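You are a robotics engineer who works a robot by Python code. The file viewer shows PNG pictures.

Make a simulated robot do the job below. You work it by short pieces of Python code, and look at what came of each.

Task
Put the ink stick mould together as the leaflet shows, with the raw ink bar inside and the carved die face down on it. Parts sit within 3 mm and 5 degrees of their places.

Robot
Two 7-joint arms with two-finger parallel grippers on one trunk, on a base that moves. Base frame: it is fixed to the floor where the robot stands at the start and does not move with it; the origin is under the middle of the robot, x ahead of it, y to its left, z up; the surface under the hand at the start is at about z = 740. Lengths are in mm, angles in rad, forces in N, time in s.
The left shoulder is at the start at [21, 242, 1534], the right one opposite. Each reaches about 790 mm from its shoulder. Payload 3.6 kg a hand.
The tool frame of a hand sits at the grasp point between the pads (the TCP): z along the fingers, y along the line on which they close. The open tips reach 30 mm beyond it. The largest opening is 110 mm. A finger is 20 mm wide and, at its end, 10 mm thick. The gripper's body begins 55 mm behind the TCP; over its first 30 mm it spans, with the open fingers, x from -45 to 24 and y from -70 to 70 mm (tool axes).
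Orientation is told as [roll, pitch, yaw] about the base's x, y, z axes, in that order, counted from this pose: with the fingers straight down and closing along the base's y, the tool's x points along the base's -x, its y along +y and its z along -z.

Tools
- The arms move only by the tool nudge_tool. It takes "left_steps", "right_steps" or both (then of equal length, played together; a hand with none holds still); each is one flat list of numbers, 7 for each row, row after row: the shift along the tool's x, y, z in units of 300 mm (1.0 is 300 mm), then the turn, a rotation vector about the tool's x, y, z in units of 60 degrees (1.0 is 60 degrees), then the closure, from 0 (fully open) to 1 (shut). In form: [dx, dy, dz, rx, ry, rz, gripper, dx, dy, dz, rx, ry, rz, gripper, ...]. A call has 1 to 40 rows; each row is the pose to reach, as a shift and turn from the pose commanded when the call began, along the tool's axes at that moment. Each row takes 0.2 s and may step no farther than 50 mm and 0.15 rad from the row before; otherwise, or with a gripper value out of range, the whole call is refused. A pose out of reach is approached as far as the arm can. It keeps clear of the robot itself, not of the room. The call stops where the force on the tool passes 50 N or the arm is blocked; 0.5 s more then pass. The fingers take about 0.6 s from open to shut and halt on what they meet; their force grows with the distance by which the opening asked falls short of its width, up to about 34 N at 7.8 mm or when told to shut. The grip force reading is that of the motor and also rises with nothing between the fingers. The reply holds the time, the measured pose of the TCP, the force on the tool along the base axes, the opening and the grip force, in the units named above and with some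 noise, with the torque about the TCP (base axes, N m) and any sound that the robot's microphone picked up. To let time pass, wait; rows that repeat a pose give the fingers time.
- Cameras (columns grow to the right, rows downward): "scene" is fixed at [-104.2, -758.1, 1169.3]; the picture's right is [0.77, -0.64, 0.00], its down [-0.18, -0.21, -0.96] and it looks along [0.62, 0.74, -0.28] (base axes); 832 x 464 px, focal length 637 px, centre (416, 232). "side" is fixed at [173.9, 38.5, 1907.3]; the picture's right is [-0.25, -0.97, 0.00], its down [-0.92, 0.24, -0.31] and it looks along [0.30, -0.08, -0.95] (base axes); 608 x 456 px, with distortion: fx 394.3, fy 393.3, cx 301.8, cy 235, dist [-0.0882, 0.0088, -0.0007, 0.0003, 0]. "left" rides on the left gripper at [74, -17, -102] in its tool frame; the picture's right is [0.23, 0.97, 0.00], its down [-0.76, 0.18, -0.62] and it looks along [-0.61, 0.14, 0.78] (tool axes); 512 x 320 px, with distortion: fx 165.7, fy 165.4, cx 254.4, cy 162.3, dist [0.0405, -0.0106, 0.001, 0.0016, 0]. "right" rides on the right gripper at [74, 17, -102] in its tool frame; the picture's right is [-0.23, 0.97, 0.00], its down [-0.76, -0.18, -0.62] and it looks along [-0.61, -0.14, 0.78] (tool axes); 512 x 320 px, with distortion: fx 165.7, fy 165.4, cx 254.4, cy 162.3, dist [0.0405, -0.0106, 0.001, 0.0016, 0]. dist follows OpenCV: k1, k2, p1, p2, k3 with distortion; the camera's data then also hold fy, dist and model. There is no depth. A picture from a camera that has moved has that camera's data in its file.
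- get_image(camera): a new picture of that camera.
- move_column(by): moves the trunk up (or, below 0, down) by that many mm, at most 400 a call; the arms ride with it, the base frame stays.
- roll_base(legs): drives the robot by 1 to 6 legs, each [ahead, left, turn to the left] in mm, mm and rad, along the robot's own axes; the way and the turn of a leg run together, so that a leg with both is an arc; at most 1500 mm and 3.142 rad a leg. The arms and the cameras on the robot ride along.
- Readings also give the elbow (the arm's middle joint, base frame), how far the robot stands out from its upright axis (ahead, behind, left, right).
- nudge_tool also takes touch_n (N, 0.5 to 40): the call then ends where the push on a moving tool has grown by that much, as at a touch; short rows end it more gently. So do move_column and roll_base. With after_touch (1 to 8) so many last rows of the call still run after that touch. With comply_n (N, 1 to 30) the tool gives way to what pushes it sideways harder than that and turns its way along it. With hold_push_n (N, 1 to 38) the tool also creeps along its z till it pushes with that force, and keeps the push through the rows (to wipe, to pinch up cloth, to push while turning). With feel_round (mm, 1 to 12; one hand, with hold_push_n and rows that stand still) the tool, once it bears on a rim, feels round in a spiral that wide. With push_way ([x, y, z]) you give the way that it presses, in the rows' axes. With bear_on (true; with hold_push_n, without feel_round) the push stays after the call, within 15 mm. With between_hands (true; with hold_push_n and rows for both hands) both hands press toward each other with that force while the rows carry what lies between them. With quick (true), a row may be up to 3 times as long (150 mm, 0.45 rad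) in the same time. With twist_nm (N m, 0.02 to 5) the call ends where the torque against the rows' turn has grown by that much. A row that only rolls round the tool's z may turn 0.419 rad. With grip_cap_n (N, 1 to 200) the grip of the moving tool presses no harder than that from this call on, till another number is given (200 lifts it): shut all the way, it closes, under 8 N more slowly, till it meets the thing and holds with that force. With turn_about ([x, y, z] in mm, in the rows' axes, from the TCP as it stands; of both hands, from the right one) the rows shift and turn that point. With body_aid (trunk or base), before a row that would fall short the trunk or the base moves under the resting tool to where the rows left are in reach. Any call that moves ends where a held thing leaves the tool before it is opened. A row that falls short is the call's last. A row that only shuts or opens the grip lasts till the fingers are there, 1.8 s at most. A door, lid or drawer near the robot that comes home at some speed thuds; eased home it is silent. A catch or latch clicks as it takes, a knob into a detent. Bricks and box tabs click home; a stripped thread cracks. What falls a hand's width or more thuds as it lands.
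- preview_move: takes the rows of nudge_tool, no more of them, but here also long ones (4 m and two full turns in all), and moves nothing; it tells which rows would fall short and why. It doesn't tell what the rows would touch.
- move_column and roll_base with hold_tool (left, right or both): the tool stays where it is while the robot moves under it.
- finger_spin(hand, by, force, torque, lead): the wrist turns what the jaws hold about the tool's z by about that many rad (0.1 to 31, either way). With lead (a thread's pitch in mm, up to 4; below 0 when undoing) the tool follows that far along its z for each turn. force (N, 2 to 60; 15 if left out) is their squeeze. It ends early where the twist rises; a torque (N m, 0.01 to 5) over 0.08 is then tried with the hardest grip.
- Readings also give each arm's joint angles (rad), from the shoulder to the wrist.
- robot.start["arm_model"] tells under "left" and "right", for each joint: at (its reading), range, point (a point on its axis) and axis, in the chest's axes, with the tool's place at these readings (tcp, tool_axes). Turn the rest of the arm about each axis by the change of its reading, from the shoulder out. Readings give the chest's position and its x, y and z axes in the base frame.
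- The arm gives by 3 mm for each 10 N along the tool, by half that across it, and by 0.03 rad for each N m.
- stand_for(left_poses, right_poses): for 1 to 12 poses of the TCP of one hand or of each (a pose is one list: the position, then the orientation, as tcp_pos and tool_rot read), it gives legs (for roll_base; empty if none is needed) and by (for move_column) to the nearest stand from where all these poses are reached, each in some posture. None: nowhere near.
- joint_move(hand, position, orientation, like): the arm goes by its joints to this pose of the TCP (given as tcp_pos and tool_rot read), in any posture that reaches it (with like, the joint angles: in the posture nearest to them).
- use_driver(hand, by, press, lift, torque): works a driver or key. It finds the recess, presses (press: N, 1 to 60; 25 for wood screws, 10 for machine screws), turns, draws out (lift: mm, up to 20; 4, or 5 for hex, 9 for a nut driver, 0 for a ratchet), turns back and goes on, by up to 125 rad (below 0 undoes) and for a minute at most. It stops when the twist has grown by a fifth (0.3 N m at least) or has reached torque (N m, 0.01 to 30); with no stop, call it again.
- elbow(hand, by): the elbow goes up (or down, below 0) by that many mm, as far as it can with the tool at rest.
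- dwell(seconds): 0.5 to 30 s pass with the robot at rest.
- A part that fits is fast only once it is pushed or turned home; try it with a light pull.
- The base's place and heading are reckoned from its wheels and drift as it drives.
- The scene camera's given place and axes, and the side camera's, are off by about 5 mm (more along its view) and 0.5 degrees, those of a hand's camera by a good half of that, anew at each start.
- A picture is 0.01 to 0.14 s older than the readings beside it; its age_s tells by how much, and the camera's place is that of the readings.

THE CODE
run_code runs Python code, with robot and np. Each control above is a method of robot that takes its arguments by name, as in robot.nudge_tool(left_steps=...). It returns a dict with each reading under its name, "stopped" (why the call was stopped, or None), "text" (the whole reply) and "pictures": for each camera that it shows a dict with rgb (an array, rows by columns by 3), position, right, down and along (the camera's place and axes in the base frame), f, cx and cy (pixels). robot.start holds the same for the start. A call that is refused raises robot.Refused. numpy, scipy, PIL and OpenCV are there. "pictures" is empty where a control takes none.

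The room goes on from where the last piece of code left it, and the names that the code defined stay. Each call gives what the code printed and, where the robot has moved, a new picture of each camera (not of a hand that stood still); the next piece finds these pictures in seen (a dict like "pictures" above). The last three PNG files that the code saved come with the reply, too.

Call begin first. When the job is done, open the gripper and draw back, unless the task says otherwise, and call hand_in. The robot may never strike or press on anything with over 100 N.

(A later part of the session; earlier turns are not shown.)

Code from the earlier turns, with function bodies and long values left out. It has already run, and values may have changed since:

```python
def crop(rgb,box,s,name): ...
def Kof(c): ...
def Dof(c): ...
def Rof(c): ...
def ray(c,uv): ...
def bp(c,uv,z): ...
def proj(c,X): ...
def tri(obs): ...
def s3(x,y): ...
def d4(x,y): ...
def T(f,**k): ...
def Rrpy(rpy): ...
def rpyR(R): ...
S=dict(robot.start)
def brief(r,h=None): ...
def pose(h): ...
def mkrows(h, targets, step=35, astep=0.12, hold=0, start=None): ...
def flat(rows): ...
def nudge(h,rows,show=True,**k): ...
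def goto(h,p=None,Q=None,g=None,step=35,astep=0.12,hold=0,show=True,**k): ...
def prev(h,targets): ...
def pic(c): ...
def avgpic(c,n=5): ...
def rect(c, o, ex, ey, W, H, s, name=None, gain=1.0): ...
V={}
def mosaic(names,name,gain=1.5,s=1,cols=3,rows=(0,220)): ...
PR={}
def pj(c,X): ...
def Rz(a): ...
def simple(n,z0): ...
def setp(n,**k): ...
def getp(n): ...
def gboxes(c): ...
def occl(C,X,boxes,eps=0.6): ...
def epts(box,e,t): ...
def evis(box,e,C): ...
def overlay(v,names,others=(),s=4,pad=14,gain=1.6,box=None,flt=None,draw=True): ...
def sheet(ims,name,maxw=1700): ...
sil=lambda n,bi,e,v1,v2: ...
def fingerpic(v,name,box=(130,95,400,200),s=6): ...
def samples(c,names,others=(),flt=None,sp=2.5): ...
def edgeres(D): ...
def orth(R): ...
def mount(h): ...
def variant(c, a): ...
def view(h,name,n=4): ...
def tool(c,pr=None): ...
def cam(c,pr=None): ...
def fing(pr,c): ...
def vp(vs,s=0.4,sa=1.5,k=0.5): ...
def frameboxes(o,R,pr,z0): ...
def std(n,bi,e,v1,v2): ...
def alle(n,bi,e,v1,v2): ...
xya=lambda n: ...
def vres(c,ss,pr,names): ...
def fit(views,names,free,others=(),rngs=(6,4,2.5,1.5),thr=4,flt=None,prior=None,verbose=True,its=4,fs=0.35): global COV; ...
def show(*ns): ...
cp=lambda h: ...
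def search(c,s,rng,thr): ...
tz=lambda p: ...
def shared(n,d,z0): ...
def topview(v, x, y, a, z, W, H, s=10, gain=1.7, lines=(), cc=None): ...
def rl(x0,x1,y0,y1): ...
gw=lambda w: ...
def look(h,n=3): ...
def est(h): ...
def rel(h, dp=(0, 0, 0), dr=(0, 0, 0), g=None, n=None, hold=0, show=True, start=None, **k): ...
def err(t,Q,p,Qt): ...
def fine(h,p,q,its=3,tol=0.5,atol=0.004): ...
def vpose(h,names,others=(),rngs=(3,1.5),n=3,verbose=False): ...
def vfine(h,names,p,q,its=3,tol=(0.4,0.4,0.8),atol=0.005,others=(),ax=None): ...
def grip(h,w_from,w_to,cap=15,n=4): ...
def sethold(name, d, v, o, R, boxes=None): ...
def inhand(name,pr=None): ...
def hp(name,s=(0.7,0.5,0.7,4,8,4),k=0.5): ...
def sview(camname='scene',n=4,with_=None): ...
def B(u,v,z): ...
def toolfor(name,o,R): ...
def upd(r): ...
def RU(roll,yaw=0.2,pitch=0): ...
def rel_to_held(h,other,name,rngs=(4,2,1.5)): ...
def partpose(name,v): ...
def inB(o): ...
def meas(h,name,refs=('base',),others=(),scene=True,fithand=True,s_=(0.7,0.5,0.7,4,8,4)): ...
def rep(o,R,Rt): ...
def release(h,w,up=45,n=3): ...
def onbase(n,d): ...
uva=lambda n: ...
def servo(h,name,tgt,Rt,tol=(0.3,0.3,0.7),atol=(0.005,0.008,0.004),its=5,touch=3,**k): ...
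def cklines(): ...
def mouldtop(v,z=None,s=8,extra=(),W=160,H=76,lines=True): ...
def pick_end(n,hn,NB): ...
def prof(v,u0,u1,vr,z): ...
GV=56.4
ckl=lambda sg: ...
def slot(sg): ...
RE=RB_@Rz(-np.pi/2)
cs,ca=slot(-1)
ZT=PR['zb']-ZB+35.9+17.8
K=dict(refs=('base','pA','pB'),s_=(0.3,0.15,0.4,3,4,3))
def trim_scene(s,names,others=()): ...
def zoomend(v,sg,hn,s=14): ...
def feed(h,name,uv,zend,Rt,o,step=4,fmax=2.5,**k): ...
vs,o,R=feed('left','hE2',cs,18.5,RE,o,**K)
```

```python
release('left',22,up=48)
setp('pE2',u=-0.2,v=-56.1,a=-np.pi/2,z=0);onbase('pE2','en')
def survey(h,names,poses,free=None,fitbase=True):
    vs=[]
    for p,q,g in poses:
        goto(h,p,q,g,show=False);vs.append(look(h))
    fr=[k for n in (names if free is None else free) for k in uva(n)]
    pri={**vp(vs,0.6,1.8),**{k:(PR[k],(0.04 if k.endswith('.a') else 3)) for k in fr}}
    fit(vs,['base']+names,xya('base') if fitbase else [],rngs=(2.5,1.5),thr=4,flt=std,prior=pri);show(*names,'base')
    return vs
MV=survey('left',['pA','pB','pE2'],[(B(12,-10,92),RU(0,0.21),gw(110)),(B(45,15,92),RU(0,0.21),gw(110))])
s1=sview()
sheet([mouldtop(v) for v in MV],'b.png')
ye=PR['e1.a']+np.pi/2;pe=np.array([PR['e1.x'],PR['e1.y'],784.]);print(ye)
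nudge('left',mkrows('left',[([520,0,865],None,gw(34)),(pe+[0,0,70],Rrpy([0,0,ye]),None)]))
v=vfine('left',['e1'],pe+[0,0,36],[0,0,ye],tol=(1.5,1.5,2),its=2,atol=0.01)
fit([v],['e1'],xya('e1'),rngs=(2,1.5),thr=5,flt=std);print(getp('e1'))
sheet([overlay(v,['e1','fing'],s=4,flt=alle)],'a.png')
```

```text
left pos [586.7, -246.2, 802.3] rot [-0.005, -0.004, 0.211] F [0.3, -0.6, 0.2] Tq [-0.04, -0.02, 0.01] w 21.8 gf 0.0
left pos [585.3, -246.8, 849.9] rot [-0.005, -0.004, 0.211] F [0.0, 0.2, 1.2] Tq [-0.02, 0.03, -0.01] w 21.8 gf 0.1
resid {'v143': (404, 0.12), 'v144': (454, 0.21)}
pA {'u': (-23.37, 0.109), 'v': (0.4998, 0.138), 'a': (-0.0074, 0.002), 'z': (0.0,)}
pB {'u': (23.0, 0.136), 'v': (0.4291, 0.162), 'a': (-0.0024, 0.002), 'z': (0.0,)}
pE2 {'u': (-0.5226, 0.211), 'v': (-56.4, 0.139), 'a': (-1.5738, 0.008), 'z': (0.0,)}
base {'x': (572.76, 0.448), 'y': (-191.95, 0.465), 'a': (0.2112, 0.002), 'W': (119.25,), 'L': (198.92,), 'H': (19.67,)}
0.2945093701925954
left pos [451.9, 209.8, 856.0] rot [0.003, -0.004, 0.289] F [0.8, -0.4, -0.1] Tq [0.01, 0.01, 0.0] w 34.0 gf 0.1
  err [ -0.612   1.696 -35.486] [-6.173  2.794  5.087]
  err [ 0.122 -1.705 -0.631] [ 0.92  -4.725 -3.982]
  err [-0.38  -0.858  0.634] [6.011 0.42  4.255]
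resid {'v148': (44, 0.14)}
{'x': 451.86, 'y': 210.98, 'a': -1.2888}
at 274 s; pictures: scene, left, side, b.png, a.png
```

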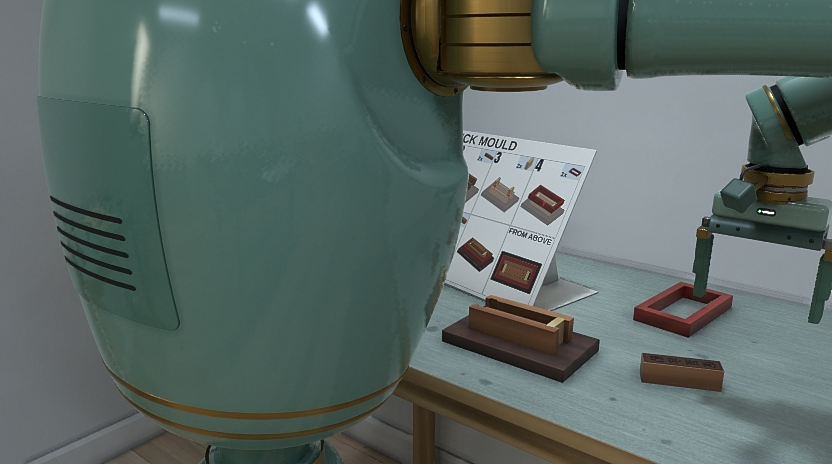

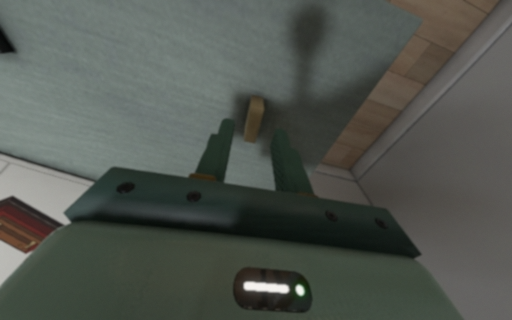

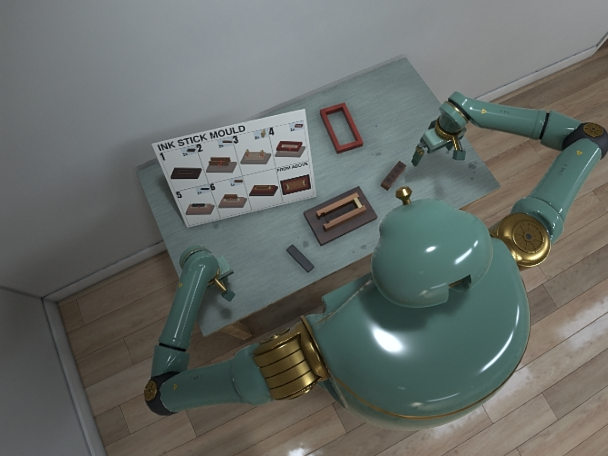

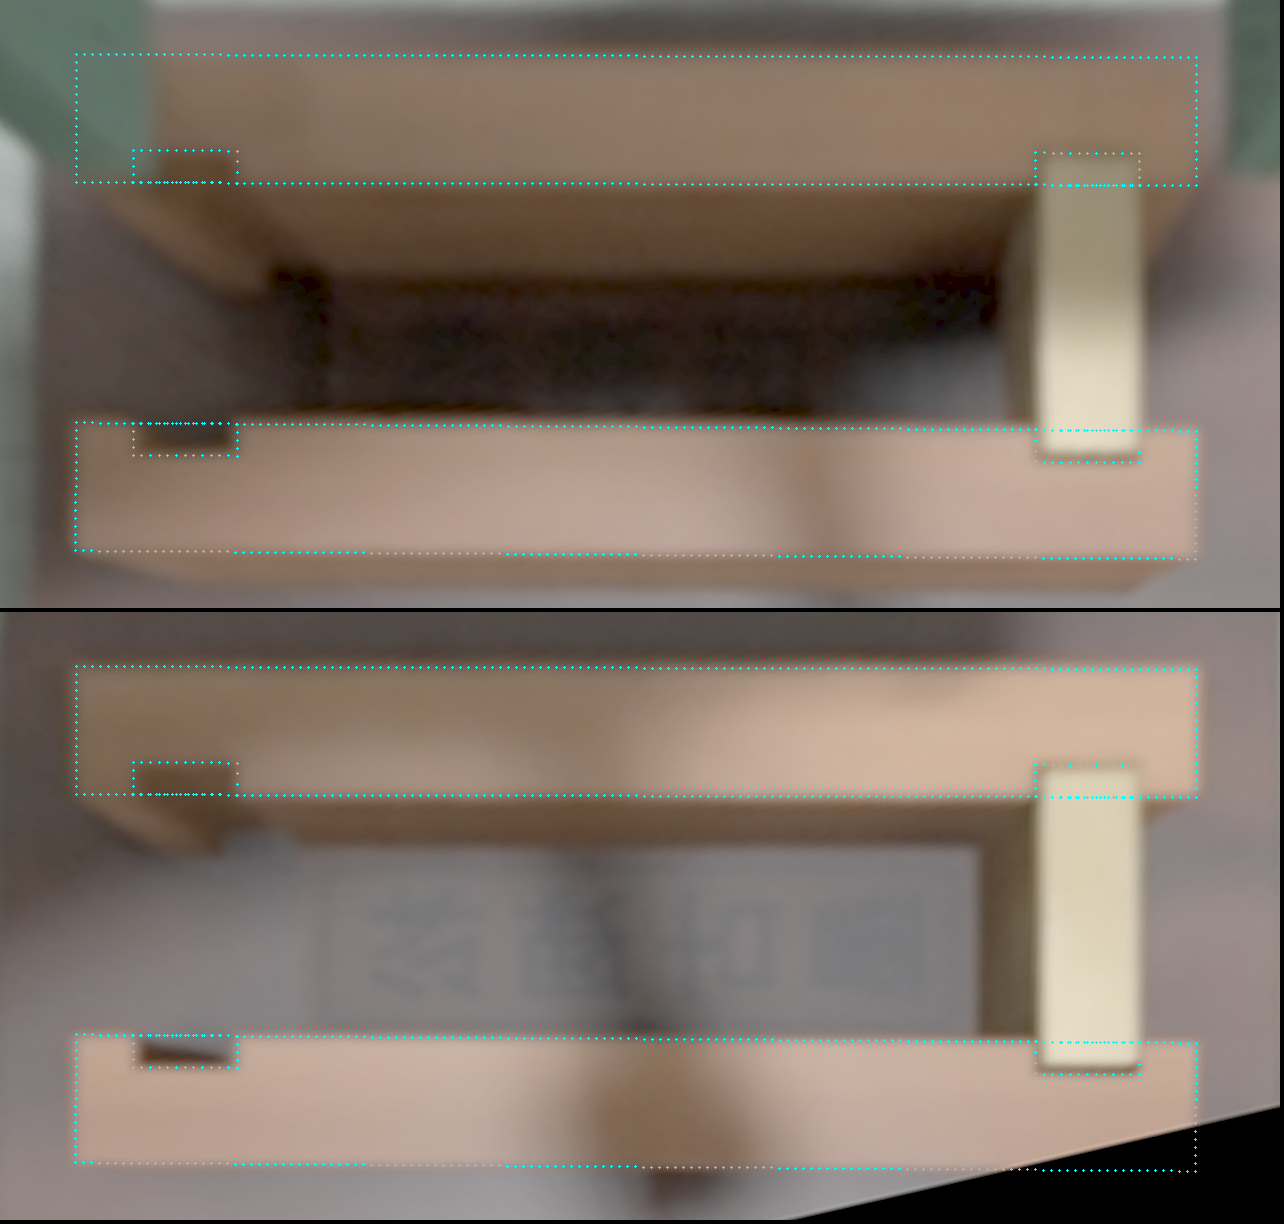

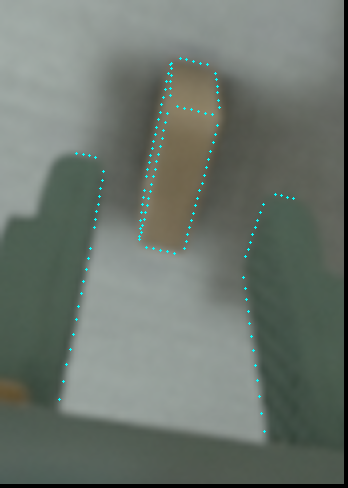

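```python
RB_=Rz(PR['base.a']);RE=RB_@Rz(-np.pi/2)
pick_end('e1','hE1',['e1'])
cs,ca=slot(1);cs[1]-=0.1;print(cs,ca)
tp,tQ=toolfor('hE1',B(cs[0],cs[1],ZT+12),RE);print(tp,rpyR(tQ))
r=nudge('left',mkrows('left',[([520,0,866],tQ,None),([tp[0],tp[1],868],tQ,None)],step=20,astep=0.1))
assert not r['stopped']
K=dict(refs=('base','pA','pB','pE2'),s_=(0.3,0.15,0.4,3,4,3))
vs,o,R=servo('left','hE1',(cs[0],cs[1],ZT+5),RE,its=1,**K);show('hE1')
vs,o,R=servo('left','hE1',(cs[0],cs[1],ZT+1.3),RE,tol=(0.25,0.25,0.8),atol=(0.007,0.008,0.008),its=8,touch=None,**K)
sheet([zoomend(vs[0],1,'hE1'),overlay(vs[1],['hE1','pA','pB','pE2'],s=7,flt=alle)],'b.png')
```

```text
left pos [453.1, 212.1, 785.3] rot [-0.005, 0.001, 0.29] F [0.1, 0.4, 0.0] Tq [0.0, 0.01, 0.01] w 34.0 gf 0.1
  err [-0.577 -0.445 -0.324] [ 5.759  0.218 -8.257]
  err [-0.306  0.093  0.488] [-0.386  6.353  1.64 ]
left pos [452.4, 211.0, 782.8] rot [-0.002, -0.005, 0.279] F [0.2, 0.1, -0.4] Tq [-0.02, 0.01, -0.03] w 10.9 gf 34.3
left pos [451.1, 211.7, 798.5] rot [-0.002, -0.005, 0.279] F [0.0, 0.0, 1.0] Tq [0.0, 0.01, -0.01] w 10.9 gf 33.9
left pos [453.8, 209.9, 843.2] rot [-0.001, -0.005, 0.279] F [0.7, -1.0, 0.0] Tq [-0.01, 0.01, 0.02] w 10.9 gf 34.2
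(array([ 0.465,  0.128, 25.632]), array([[-0.002, -1.   , -0.006],
       [-1.   ,  0.002, -0.001],
       [ 0.001,  0.006, -1.   ]]))
resid {'v152': (30, 0.18)}
hE1 {'x': (-0.3013, 0.215), 'y': (-0.1386, 0.152), 'z': (-0.2234, 0.428), 'rx': (1.5609, 3.612), 'ry': (0.3565, 4.966), 'rz': (0.0516, 3.83)}
(array([ 0.164, -0.01 , 25.408]), array([[-0.002, -1.   , -0.007],
       [-1.   ,  0.002,  0.   ],
       [-0.   ,  0.007, -1.   ]]))
[ 0.092 56.749] -0.0002962421303484839
[ 560.948 -136.438  851.253] [ 0.    -0.007  0.21 ]
left pos [563.1, -135.2, 868.4] rot [0.002, -0.007, 0.214] F [0.4, -0.4, -0.2] Tq [0.04, 0.0, 0.0] w 10.9 gf 33.5
  at [ 1.283 58.092 83.182] tilt/yaw mrad [0.806 0.159 5.413]
  at [ 0.021 56.336 59.969] tilt/yaw mrad [ 0.673 -0.826  4.73 ]
hE1 {'x': (-0.3108, 0.172), 'y': (-0.0677, 0.102), 'z': (0.0034, 0.24), 'rx': (1.0278, 2.801), 'ry': (-0.9842, 3.783), 'rz': (-0.0998, 2.844)}
  at [ 0.061 56.356 59.997] tilt/yaw mrad [ 0.765 -0.759  4.884]
  at [-0.502 57.167 55.081] tilt/yaw mrad [ 2.136 -0.145  5.287]
  at [-0.125 57.005 54.516] tilt/yaw mrad [2.216 0.382 5.457]
  at [ 0.445 56.912 54.917] tilt/yaw mrad [1.125 0.524 4.419]
  at [ 0.316 55.828 55.083] tilt/yaw mrad [ 1.461 -0.344  4.958]
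  at [ 0.105 56.491 55.584] tilt/yaw mrad [ 1.565 -0.2    4.987]
  at [-0.18  57.134 55.134] tilt/yaw mrad [ 2.273 -0.237  5.101]
  at [-0.153 57.107 55.184] tilt/yaw mrad [ 2.057 -0.265  4.944]
  at [ 0.298 56.88  55.643] tilt/yaw mrad [ 1.953 -0.037  4.811]
at 297 s; pictures: scene, left, side, a.png, b.png
```

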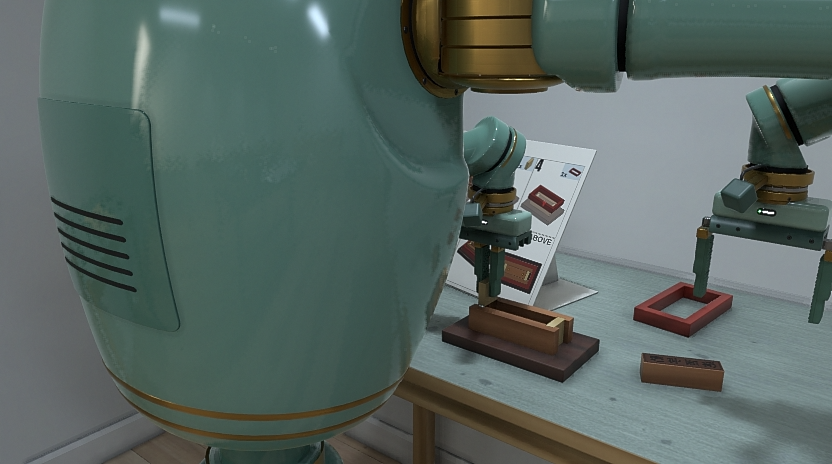

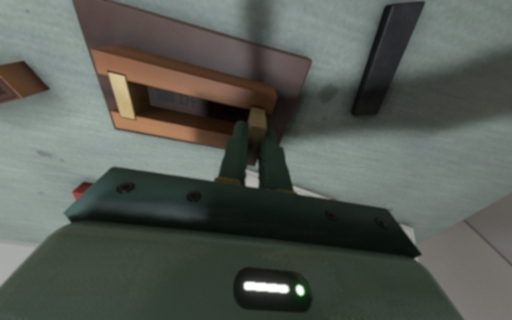

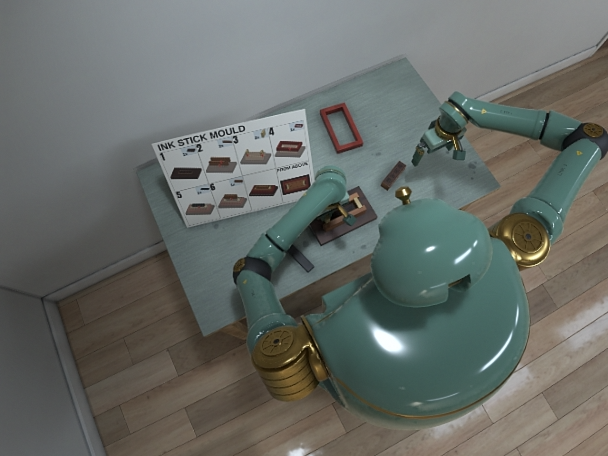

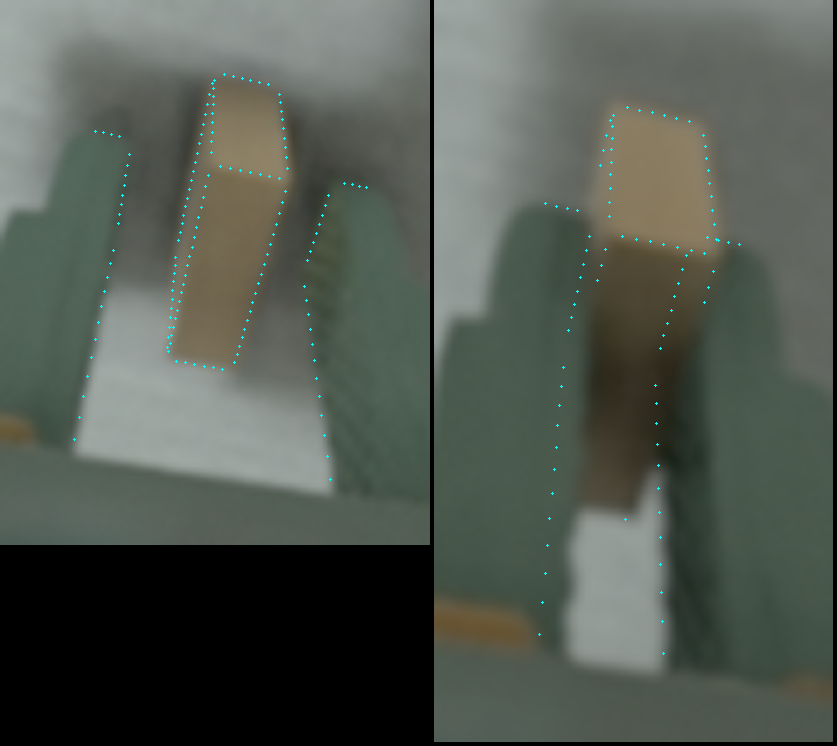

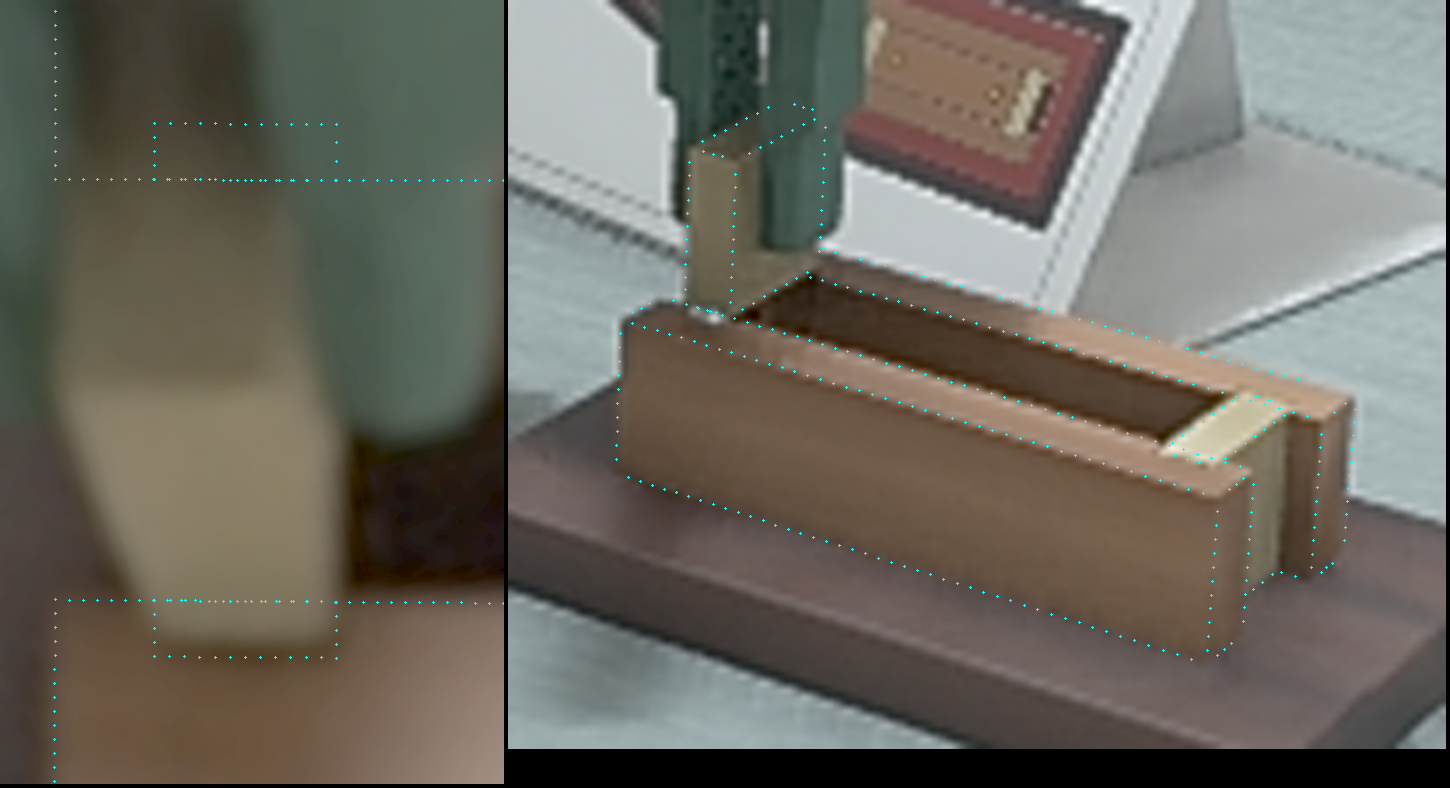

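```python
r=rel('left',RB_@[-0.15,0,-4],n=3)
vs,o,R=meas('left','hE1',**K);rep(o,R,RE);F=np.array(S['left_mean force']);print(F,'depth',ZT-inB(o)[2])
if np.linalg.norm(F)<1.5 and ZT-inB(o)[2]>1.2:
    vs,o,R=feed('left','hE1',cs,18.3,RE,o,**K)
sheet([zoomend(vs[0],1,'hE1'),overlay(vs[1],['hE1','pA','pB','pE2'],s=7,flt=alle)],'b.png')
```

```text
left pos [562.3, -136.4, 834.8] rot [0.003, -0.006, 0.213] F [-0.2, -0.1, -0.1] Tq [-0.01, -0.01, -0.04] w 10.9 gf 33.5
  at [ 0.255 56.689 49.961] tilt/yaw mrad [1.75  1.504 3.571]
[ 0.6   0.02 -0.26] depth 4.139411522214871
[ 0.353 56.711 47.125] F [-0.04 -0.03 -0.38]
[-0.132 56.587 42.884] F [-0.06 -0.08 -0.28]
[-0.852 57.189 39.23 ] F [ 0.34 -0.35  0.  ]
[ 0.396 56.209 35.318] F [-0.47  0.41 -0.03]
[-0.053 56.449 30.882] F [ 0.12 -0.23 -0.25]
[ 0.046 57.011 27.012] F [ 0.08  0.17 -0.21]
[ 0.331 56.745 22.85 ] F [ 0.11 -0.03 -0.31]
[ 0.615 56.747 18.609] F [0.2  0.16 0.01]
at 310 s; pictures: scene, left, side, b.png
```

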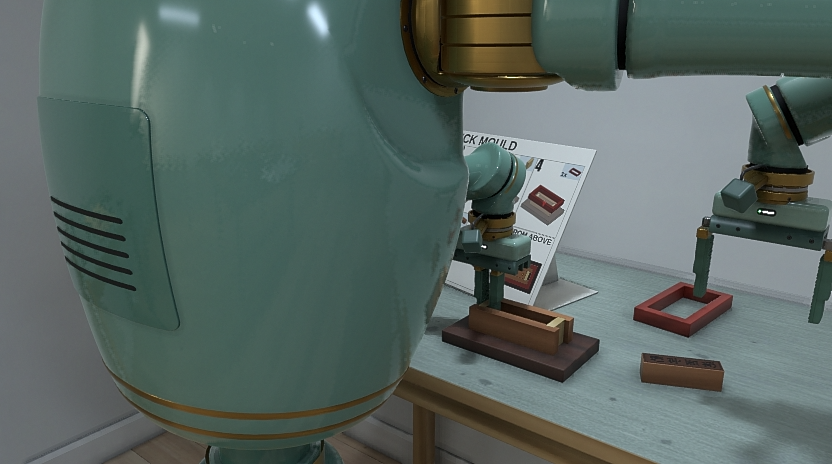

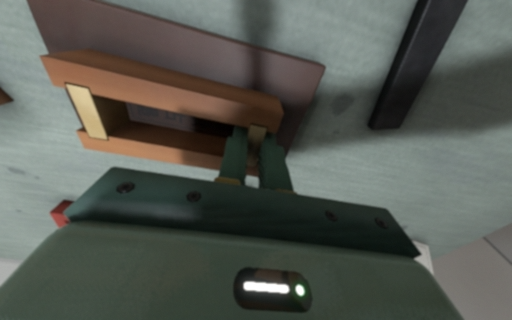

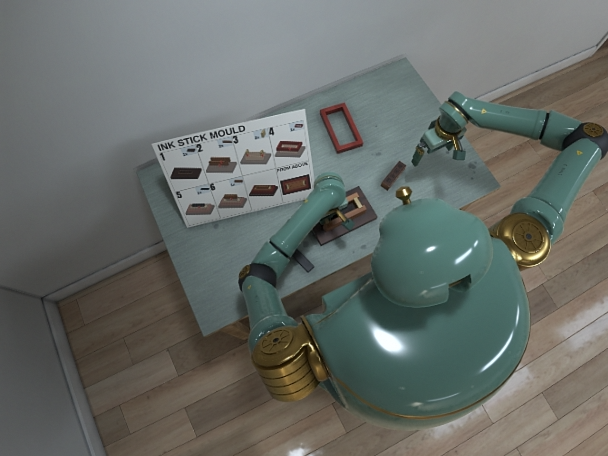

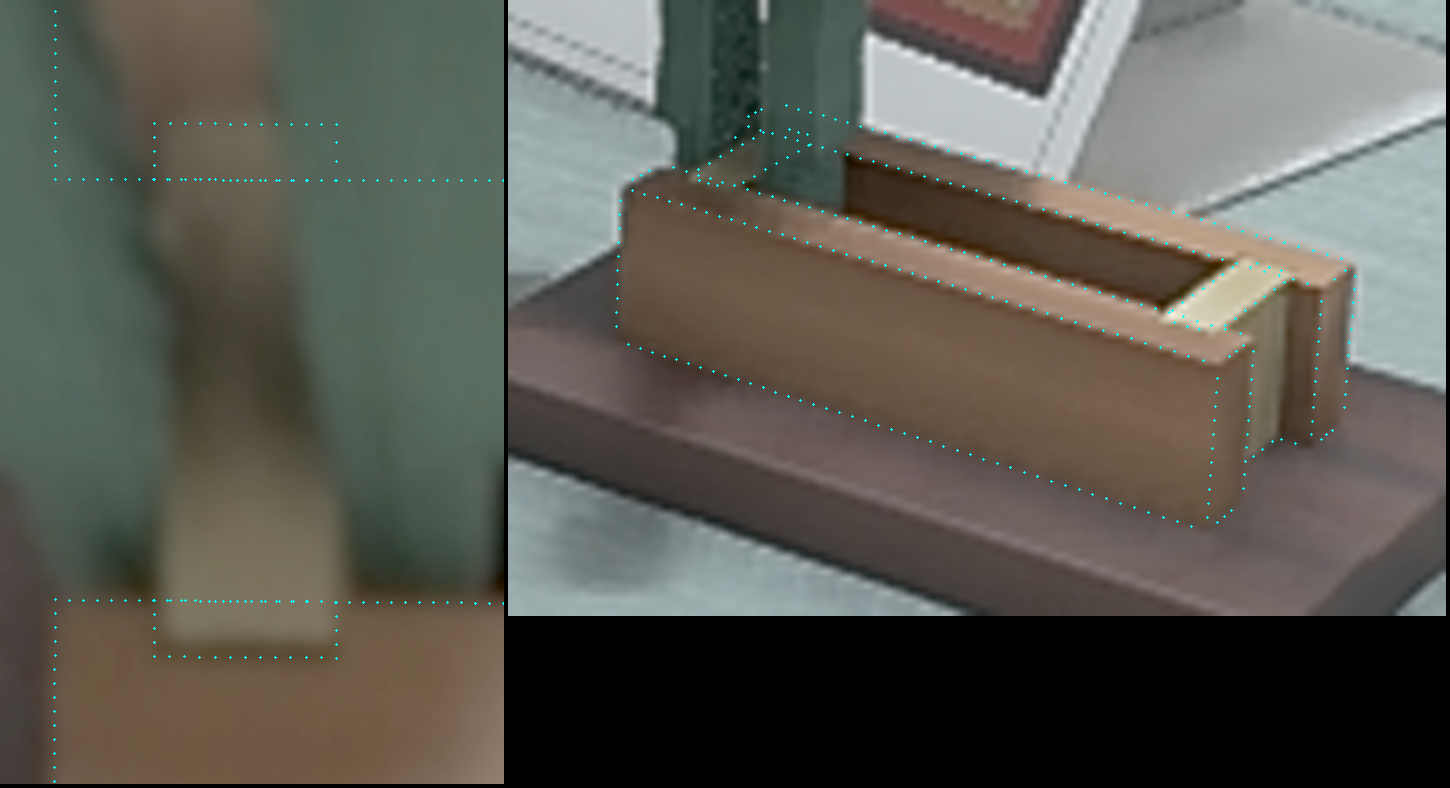

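```python
release('left',22,up=48)
setp('pE1',u=0.3,v=56.7,a=-np.pi/2,z=0);onbase('pE1','en')
WALLS=['pA','pB','pE1','pE2']
MV=survey('left',WALLS,[(B(12,10,92),RU(0,0.21),gw(110)),(B(45,0,92),RU(0,0.21),gw(110)),(B(15,-10,95),RU(0,0.21-np.pi/2),gw(80))])
sheet([mouldtop(v) for v in MV[1:]],'b.png')
```

```text
left pos [562.6, -136.6, 803.4] rot [0.003, -0.006, 0.215] F [0.5, -0.2, -0.2] Tq [0.05, -0.01, 0.0] w 21.8 gf 0.1
left pos [562.7, -137.2, 852.7] rot [0.002, -0.007, 0.215] F [0.1, -0.7, -0.2] Tq [0.02, 0.0, 0.01] w 21.8 gf 0.0
resid {'v193': (421, 0.09), 'v194': (488, 0.17), 'v195': (349, 0.18)}
pA {'u': (-23.28, 0.095), 'v': (0.2575, 0.128), 'a': (-0.0043, 0.002), 'z': (0.0,)}
pB {'u': (23.32, 0.12), 'v': (0.2421, 0.145), 'a': (-0.0087, 0.002), 'z': (0.0,)}
pE1 {'u': (0.7621, 0.141), 'v': (56.66, 0.141), 'a': (-1.5695, 0.006), 'z': (0.0,)}
pE2 {'u': (-0.4628, 0.213), 'v': (-56.58, 0.123), 'a': (-1.5708, 0.007), 'z': (0.0,)}
base {'x': (573.55, 0.368), 'y': (-191.92, 0.383), 'a': (0.2108, 0.002), 'W': (119.25,), 'L': (198.92,), 'H': (19.67,)}
at 320 s; pictures: scene, left, side, b.png
```

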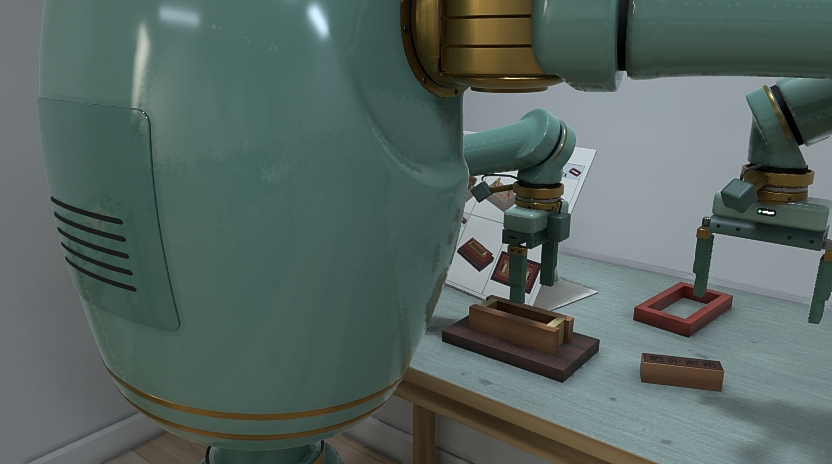

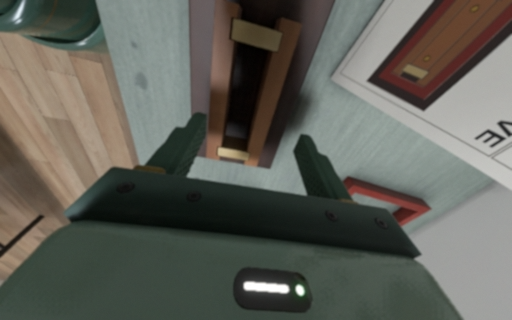

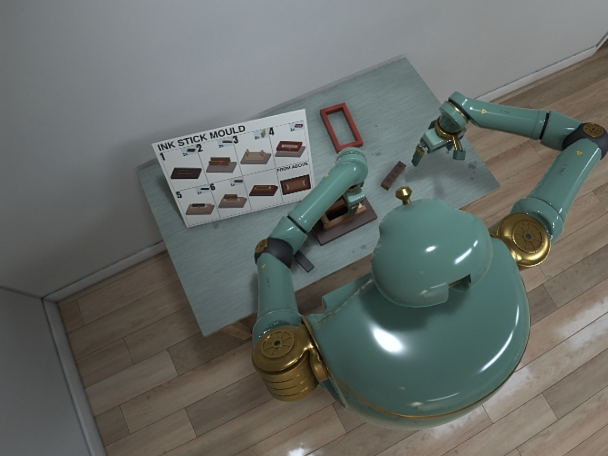

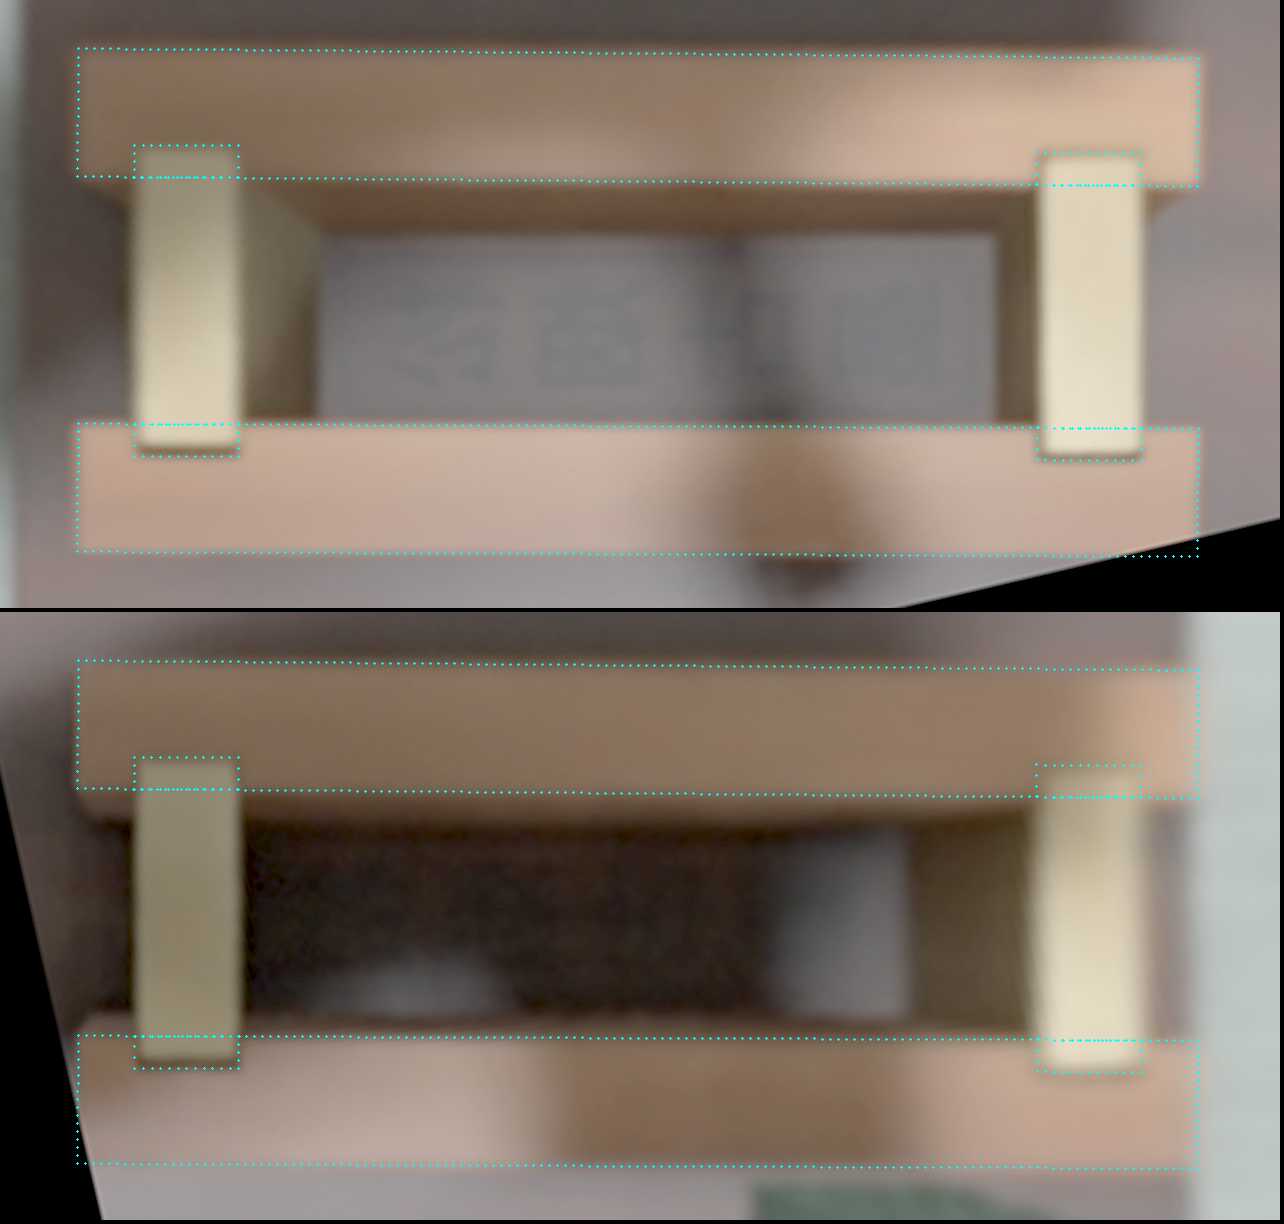

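```python
RB_=Rz(PR['base.a']);QM=RU(0,PR['base.a']-np.pi/2)
NB=['base']+WALLS
v=vfine('left',NB,B(0,0,78),QM,tol=(1,2,2),its=2,ax=RB_,atol=0.008)
t,Q=tool(V[v]);rel('left',B(0,0,38)-t,n=5,touch_n=4)
v=vfine('left',NB,B(0,0,38),QM,tol=(0.3,1.5,1.2),its=6,ax=RB_,atol=0.006)
r=grip('left',76,66,cap=6,n=3)
r=upd(robot.dwell(seconds=1.0));brief(r,'left');print(r['left_mean force'])
```

```text
err [-13.601   9.582 -16.34 ] [ 4.608 -3.382 -3.004]
  err [-0.313 -0.744  0.113] [-0.85   2.01   5.641]
left pos [574.8, -194.2, 797.6] rot [0.001, 0.003, -1.367] F [0.3, 0.3, -0.6] Tq [0.02, 0.0, 0.04] w 79.9 gf 0.0
  err [-0.485  2.211 -1.8  ] [-1.502  0.985  4.474]
  err [-0.071 -0.317 -0.098] [-2.239 -0.45  -4.785]
left pos [573.3, -190.9, 797.3] rot [0.002, 0.004, -1.357] F [2.3, 0.2, 1.8] Tq [-0.02, 0.01, -0.05] w 60.8 gf 7.4
left pos [573.3, -190.9, 797.3] rot [0.002, 0.004, -1.357] F [2.9, 0.3, 1.6] Tq [0.01, -0.01, -0.06] w 60.8 gf 6.8
[2.71, 0.06, 1.25]
at 333 s; pictures: scene, left, side
```

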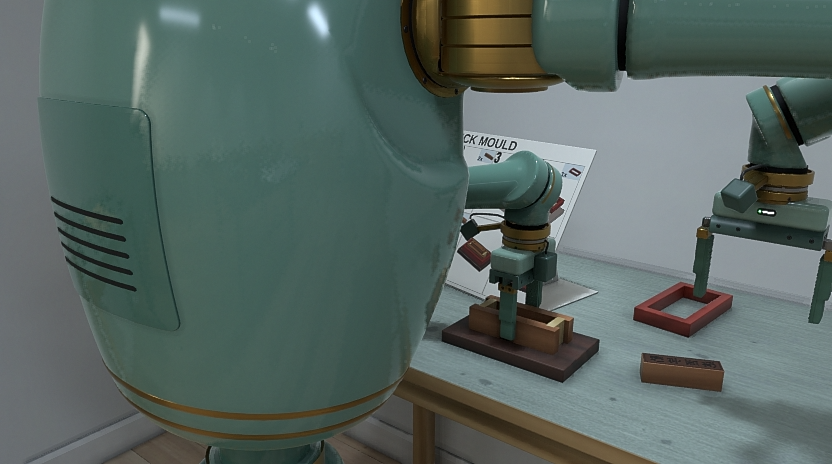

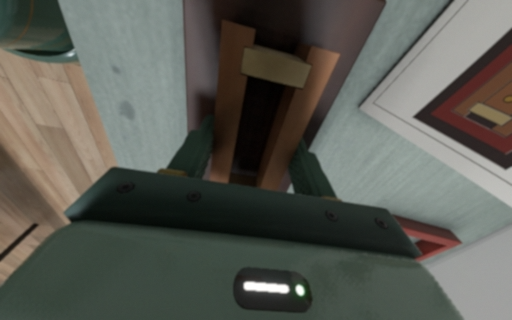

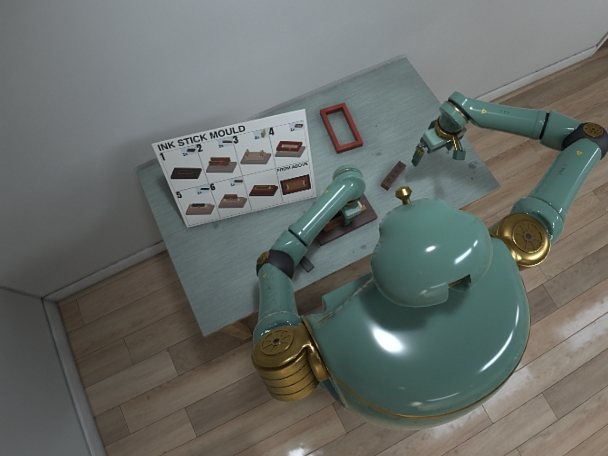

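```python
r=nudge('left',[[0,0,0,0,0,0,gw(76)]]*4,grip_cap_n=200)
rel('left',(0,0,65),n=4,touch_n=4)
goto('left',[480,120,900],RU(0,-0.5),gw(60))
setp('pA',u=-22.6,a=0);setp('pB',u=22.6,a=0);setp('pE1',u=0);setp('pE2',u=0)
goto('right',B(10,-40,130),RU(0,0.21),0)
MV=survey('right',WALLS,[(B(12,0,88),RU(0,0.21),0),(B(48,-25,88),RU(0,0.21),0),(B(45,20,88),RU(0,0.21),0),(B(-15,15,92),RU(0,0.21-np.pi/2),0),(B(-15,-60,92),RU(0,0.21-np.pi/2),0)])
keep=dict(PR)
for GAM in (1.0,2.2):
    fit(MV,['base']+WALLS,[k for n in WALLS for k in uva(n)]+['ck.W','ck.L','ck.H','en.W','base.W','base.L','base.H'],rngs=(1.5,1.5),thr=4,flt=std,prior=vp(MV,0.6,1.8));show('ck','en','base','pA','pB')
sheet([mouldtop(v) for v in MV[1:3]],'b.png')
```

```text
left pos [573.8, -191.7, 796.1] rot [0.002, 0.004, -1.357] F [0.2, -1.1, 0.0] Tq [0.04, 0.01, 0.02] w 75.8 gf 0.1
left pos [574.0, -189.0, 860.9] rot [0.002, 0.004, -1.357] F [-1.0, -0.7, 0.0] Tq [0.0, -0.02, -0.01] w 75.8 gf 0.1
left pos [476.3, 118.1, 900.3] rot [-0.006, -0.004, -0.502] F [0.8, 0.7, -0.4] Tq [0.0, 0.04, 0.01] w 59.5 gf 0.2
right pos [593.9, -227.4, 890.8] rot [0.002, 0.003, 0.211] F [0.4, 0.2, 0.7] Tq [0.03, -0.03, 0.03] w 110.1 gf 0.0
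resid {'v200': (426, 0.09), 'v201': (496, 0.19), 'v202': (500, 0.17), 'v203': (310, 0.13), 'v204': (381, 0.14)}
pA {'u': (-22.29, 0.08), 'v': (0.0434, 0.091), 'a': (0.0001, 0.001), 'z': (0.0,)}
pB {'u': (22.72, 0.09), 'v': (-0.0085, 0.098), 'a': (-0.001, 0.002), 'z': (0.0,)}
pE1 {'u': (0.0667, 0.138), 'v': (56.47, 0.092), 'a': (-1.5712, 0.005), 'z': (0.0,)}
pE2 {'u': (-0.1052, 0.136), 'v': (-56.56, 0.109), 'a': (-1.5731, 0.007), 'z': (0.0,)}
base {'x': (573.27, 0.287), 'y': (-190.94, 0.292), 'a': (0.2104, 0.001), 'W': (119.25,), 'L': (198.92,), 'H': (19.67,)}
resid {'v200': (429, 0.12), 'v201': (498, 0.13), 'v202': (500, 0.14), 'v203': (343, 0.13), 'v204': (407, 0.16)}
ck {'W': (15.75, 0.083), 'L': (140.77, 0.337), 'H': (34.94, 0.305)}
en {'W': (11.26, 0.114), 'L': (36.8,), 'H': (35.6,)}
base {'x': (573.27,), 'y': (-190.94,), 'a': (0.2104,), 'W': (119.95, 0.309), 'L': (200.57, 0.485), 'H': (17.93, 0.389)}
pA {'u': (-22.46, 0.093), 'v': (0.0647, 0.103), 'a': (-0.0008, 0.001), 'z': (0.0,)}
pB {'u': (23.04, 0.107), 'v': (0.0326, 0.111), 'a': (-0.0002, 0.002), 'z': (0.0,)}
resid {'v200': (415, 0.13), 'v201': (498, 0.12), 'v202': (512, 0.15), 'v203': (315, 0.11), 'v204': (382, 0.09)}
ck {'W': (15.68, 0.084), 'L': (141.31, 0.328), 'H': (34.07, 0.296)}
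en {'W': (10.95, 0.103), 'L': (36.8,), 'H': (35.6,)}
base {'x': (573.27,), 'y': (-190.94,), 'a': (0.2104,), 'W': (120.39, 0.306), 'L': (201.14, 0.479), 'H': (17.68, 0.383)}
pA {'u': (-22.52, 0.092), 'v': (0.0923, 0.103), 'a': (-0.0011, 0.001), 'z': (0.0,)}
pB {'u': (23.14, 0.105), 'v': (0.1057, 0.111), 'a': (-0.0009, 0.002), 'z': (0.0,)}
at 353 s; pictures: scene, right, left, side, b.png
```

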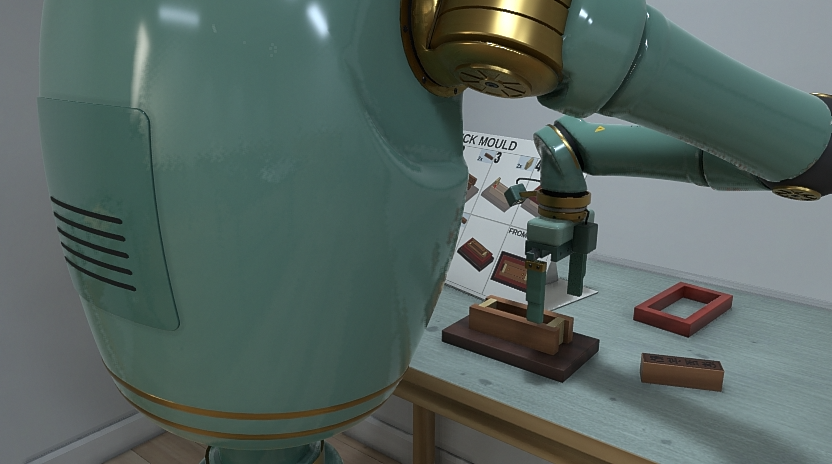

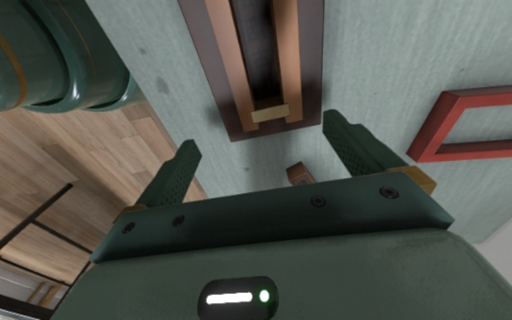

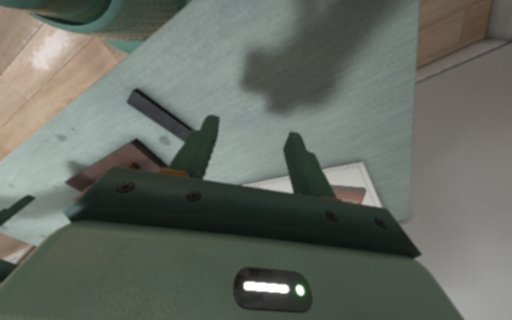

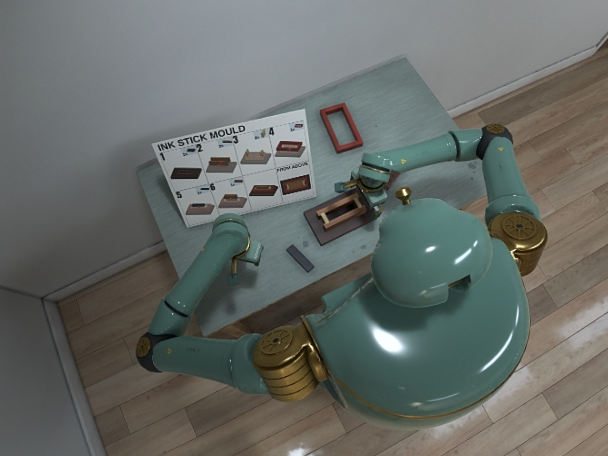

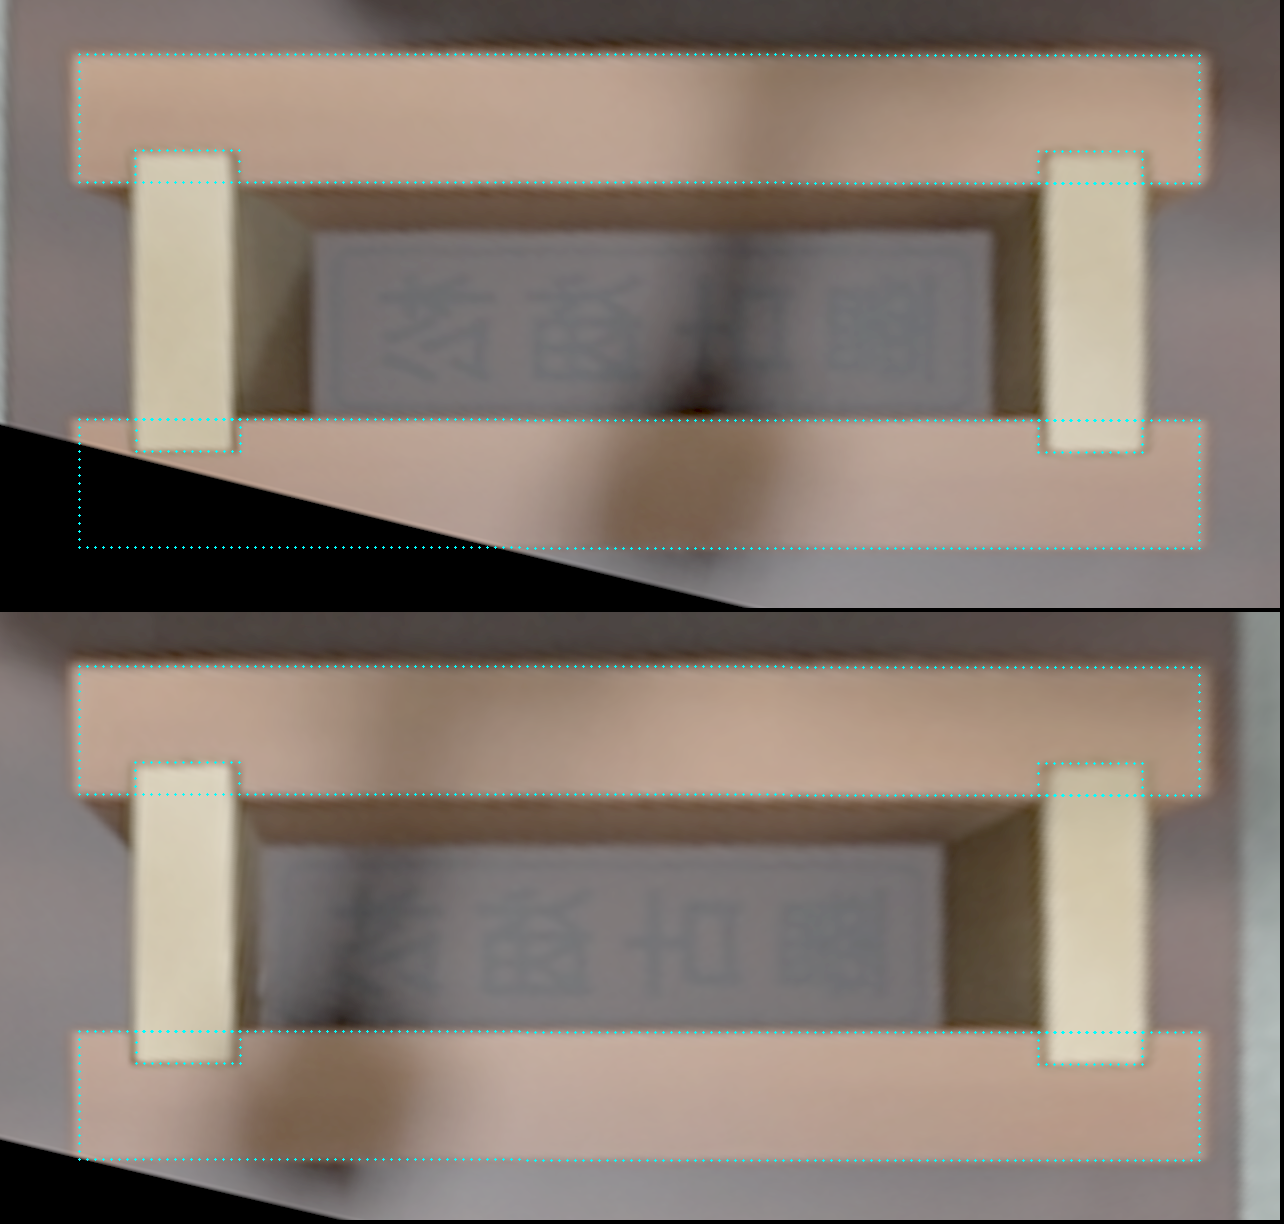

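```python
PR.update(keep);GAM=2.2;RB_=Rz(PR['base.a'])
yf=PR['frame.a']+np.pi/2;fc=np.array([PR['frame.x'],PR['frame.y'],PR['tab.z']+11.5])
goto('right',[700,-300,900],RU(0,0.1),0)
for pit in(0,-0.15,-0.3,-0.4):
    Qf=RU(0,yf,pit);pf=fc-Qf[:,2]*22+[0,0,2]
    print(pit,pf);prev('right',[(pf+[0,0,70],Qf),(pf,Qf)])
```

```text
right pos [697.6, -302.1, 899.0] rot [-0.003, 0.002, 0.101] F [0.0, -0.2, -0.3] Tq [0.02, -0.01, -0.01] w 110.1 gf 0.2
0 [ 879.235 -285.348  775.578]
4 rows: right hand would fall short: row 3, 4 (row 3: joint 7 at its end (1 is at the shoulder); short by 54.0 mm and 0.0 rad; the last pose is in reach with the trunk moved by -200.0 mm; with body_aid the robot looks for a place from which the rows are in reach)
-0.15 [ 875.957 -285.598  775.33 ]
4 rows: right hand would fall short: row 3, 4 (row 3: joint 7 at its end (1 is at the shoulder); short by 17.0 mm and 0.017 rad; the last pose is in reach with the trunk moved by -100.0 mm; with body_aid the robot looks for a place from which the rows are in reach)
-0.3 [ 872.753 -285.843  774.595]
4 rows: every row is in reach
-0.4 [ 870.693 -286.     773.841]
4 rows: every row is in reach
at 356 s; pictures: scene, right, side
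```

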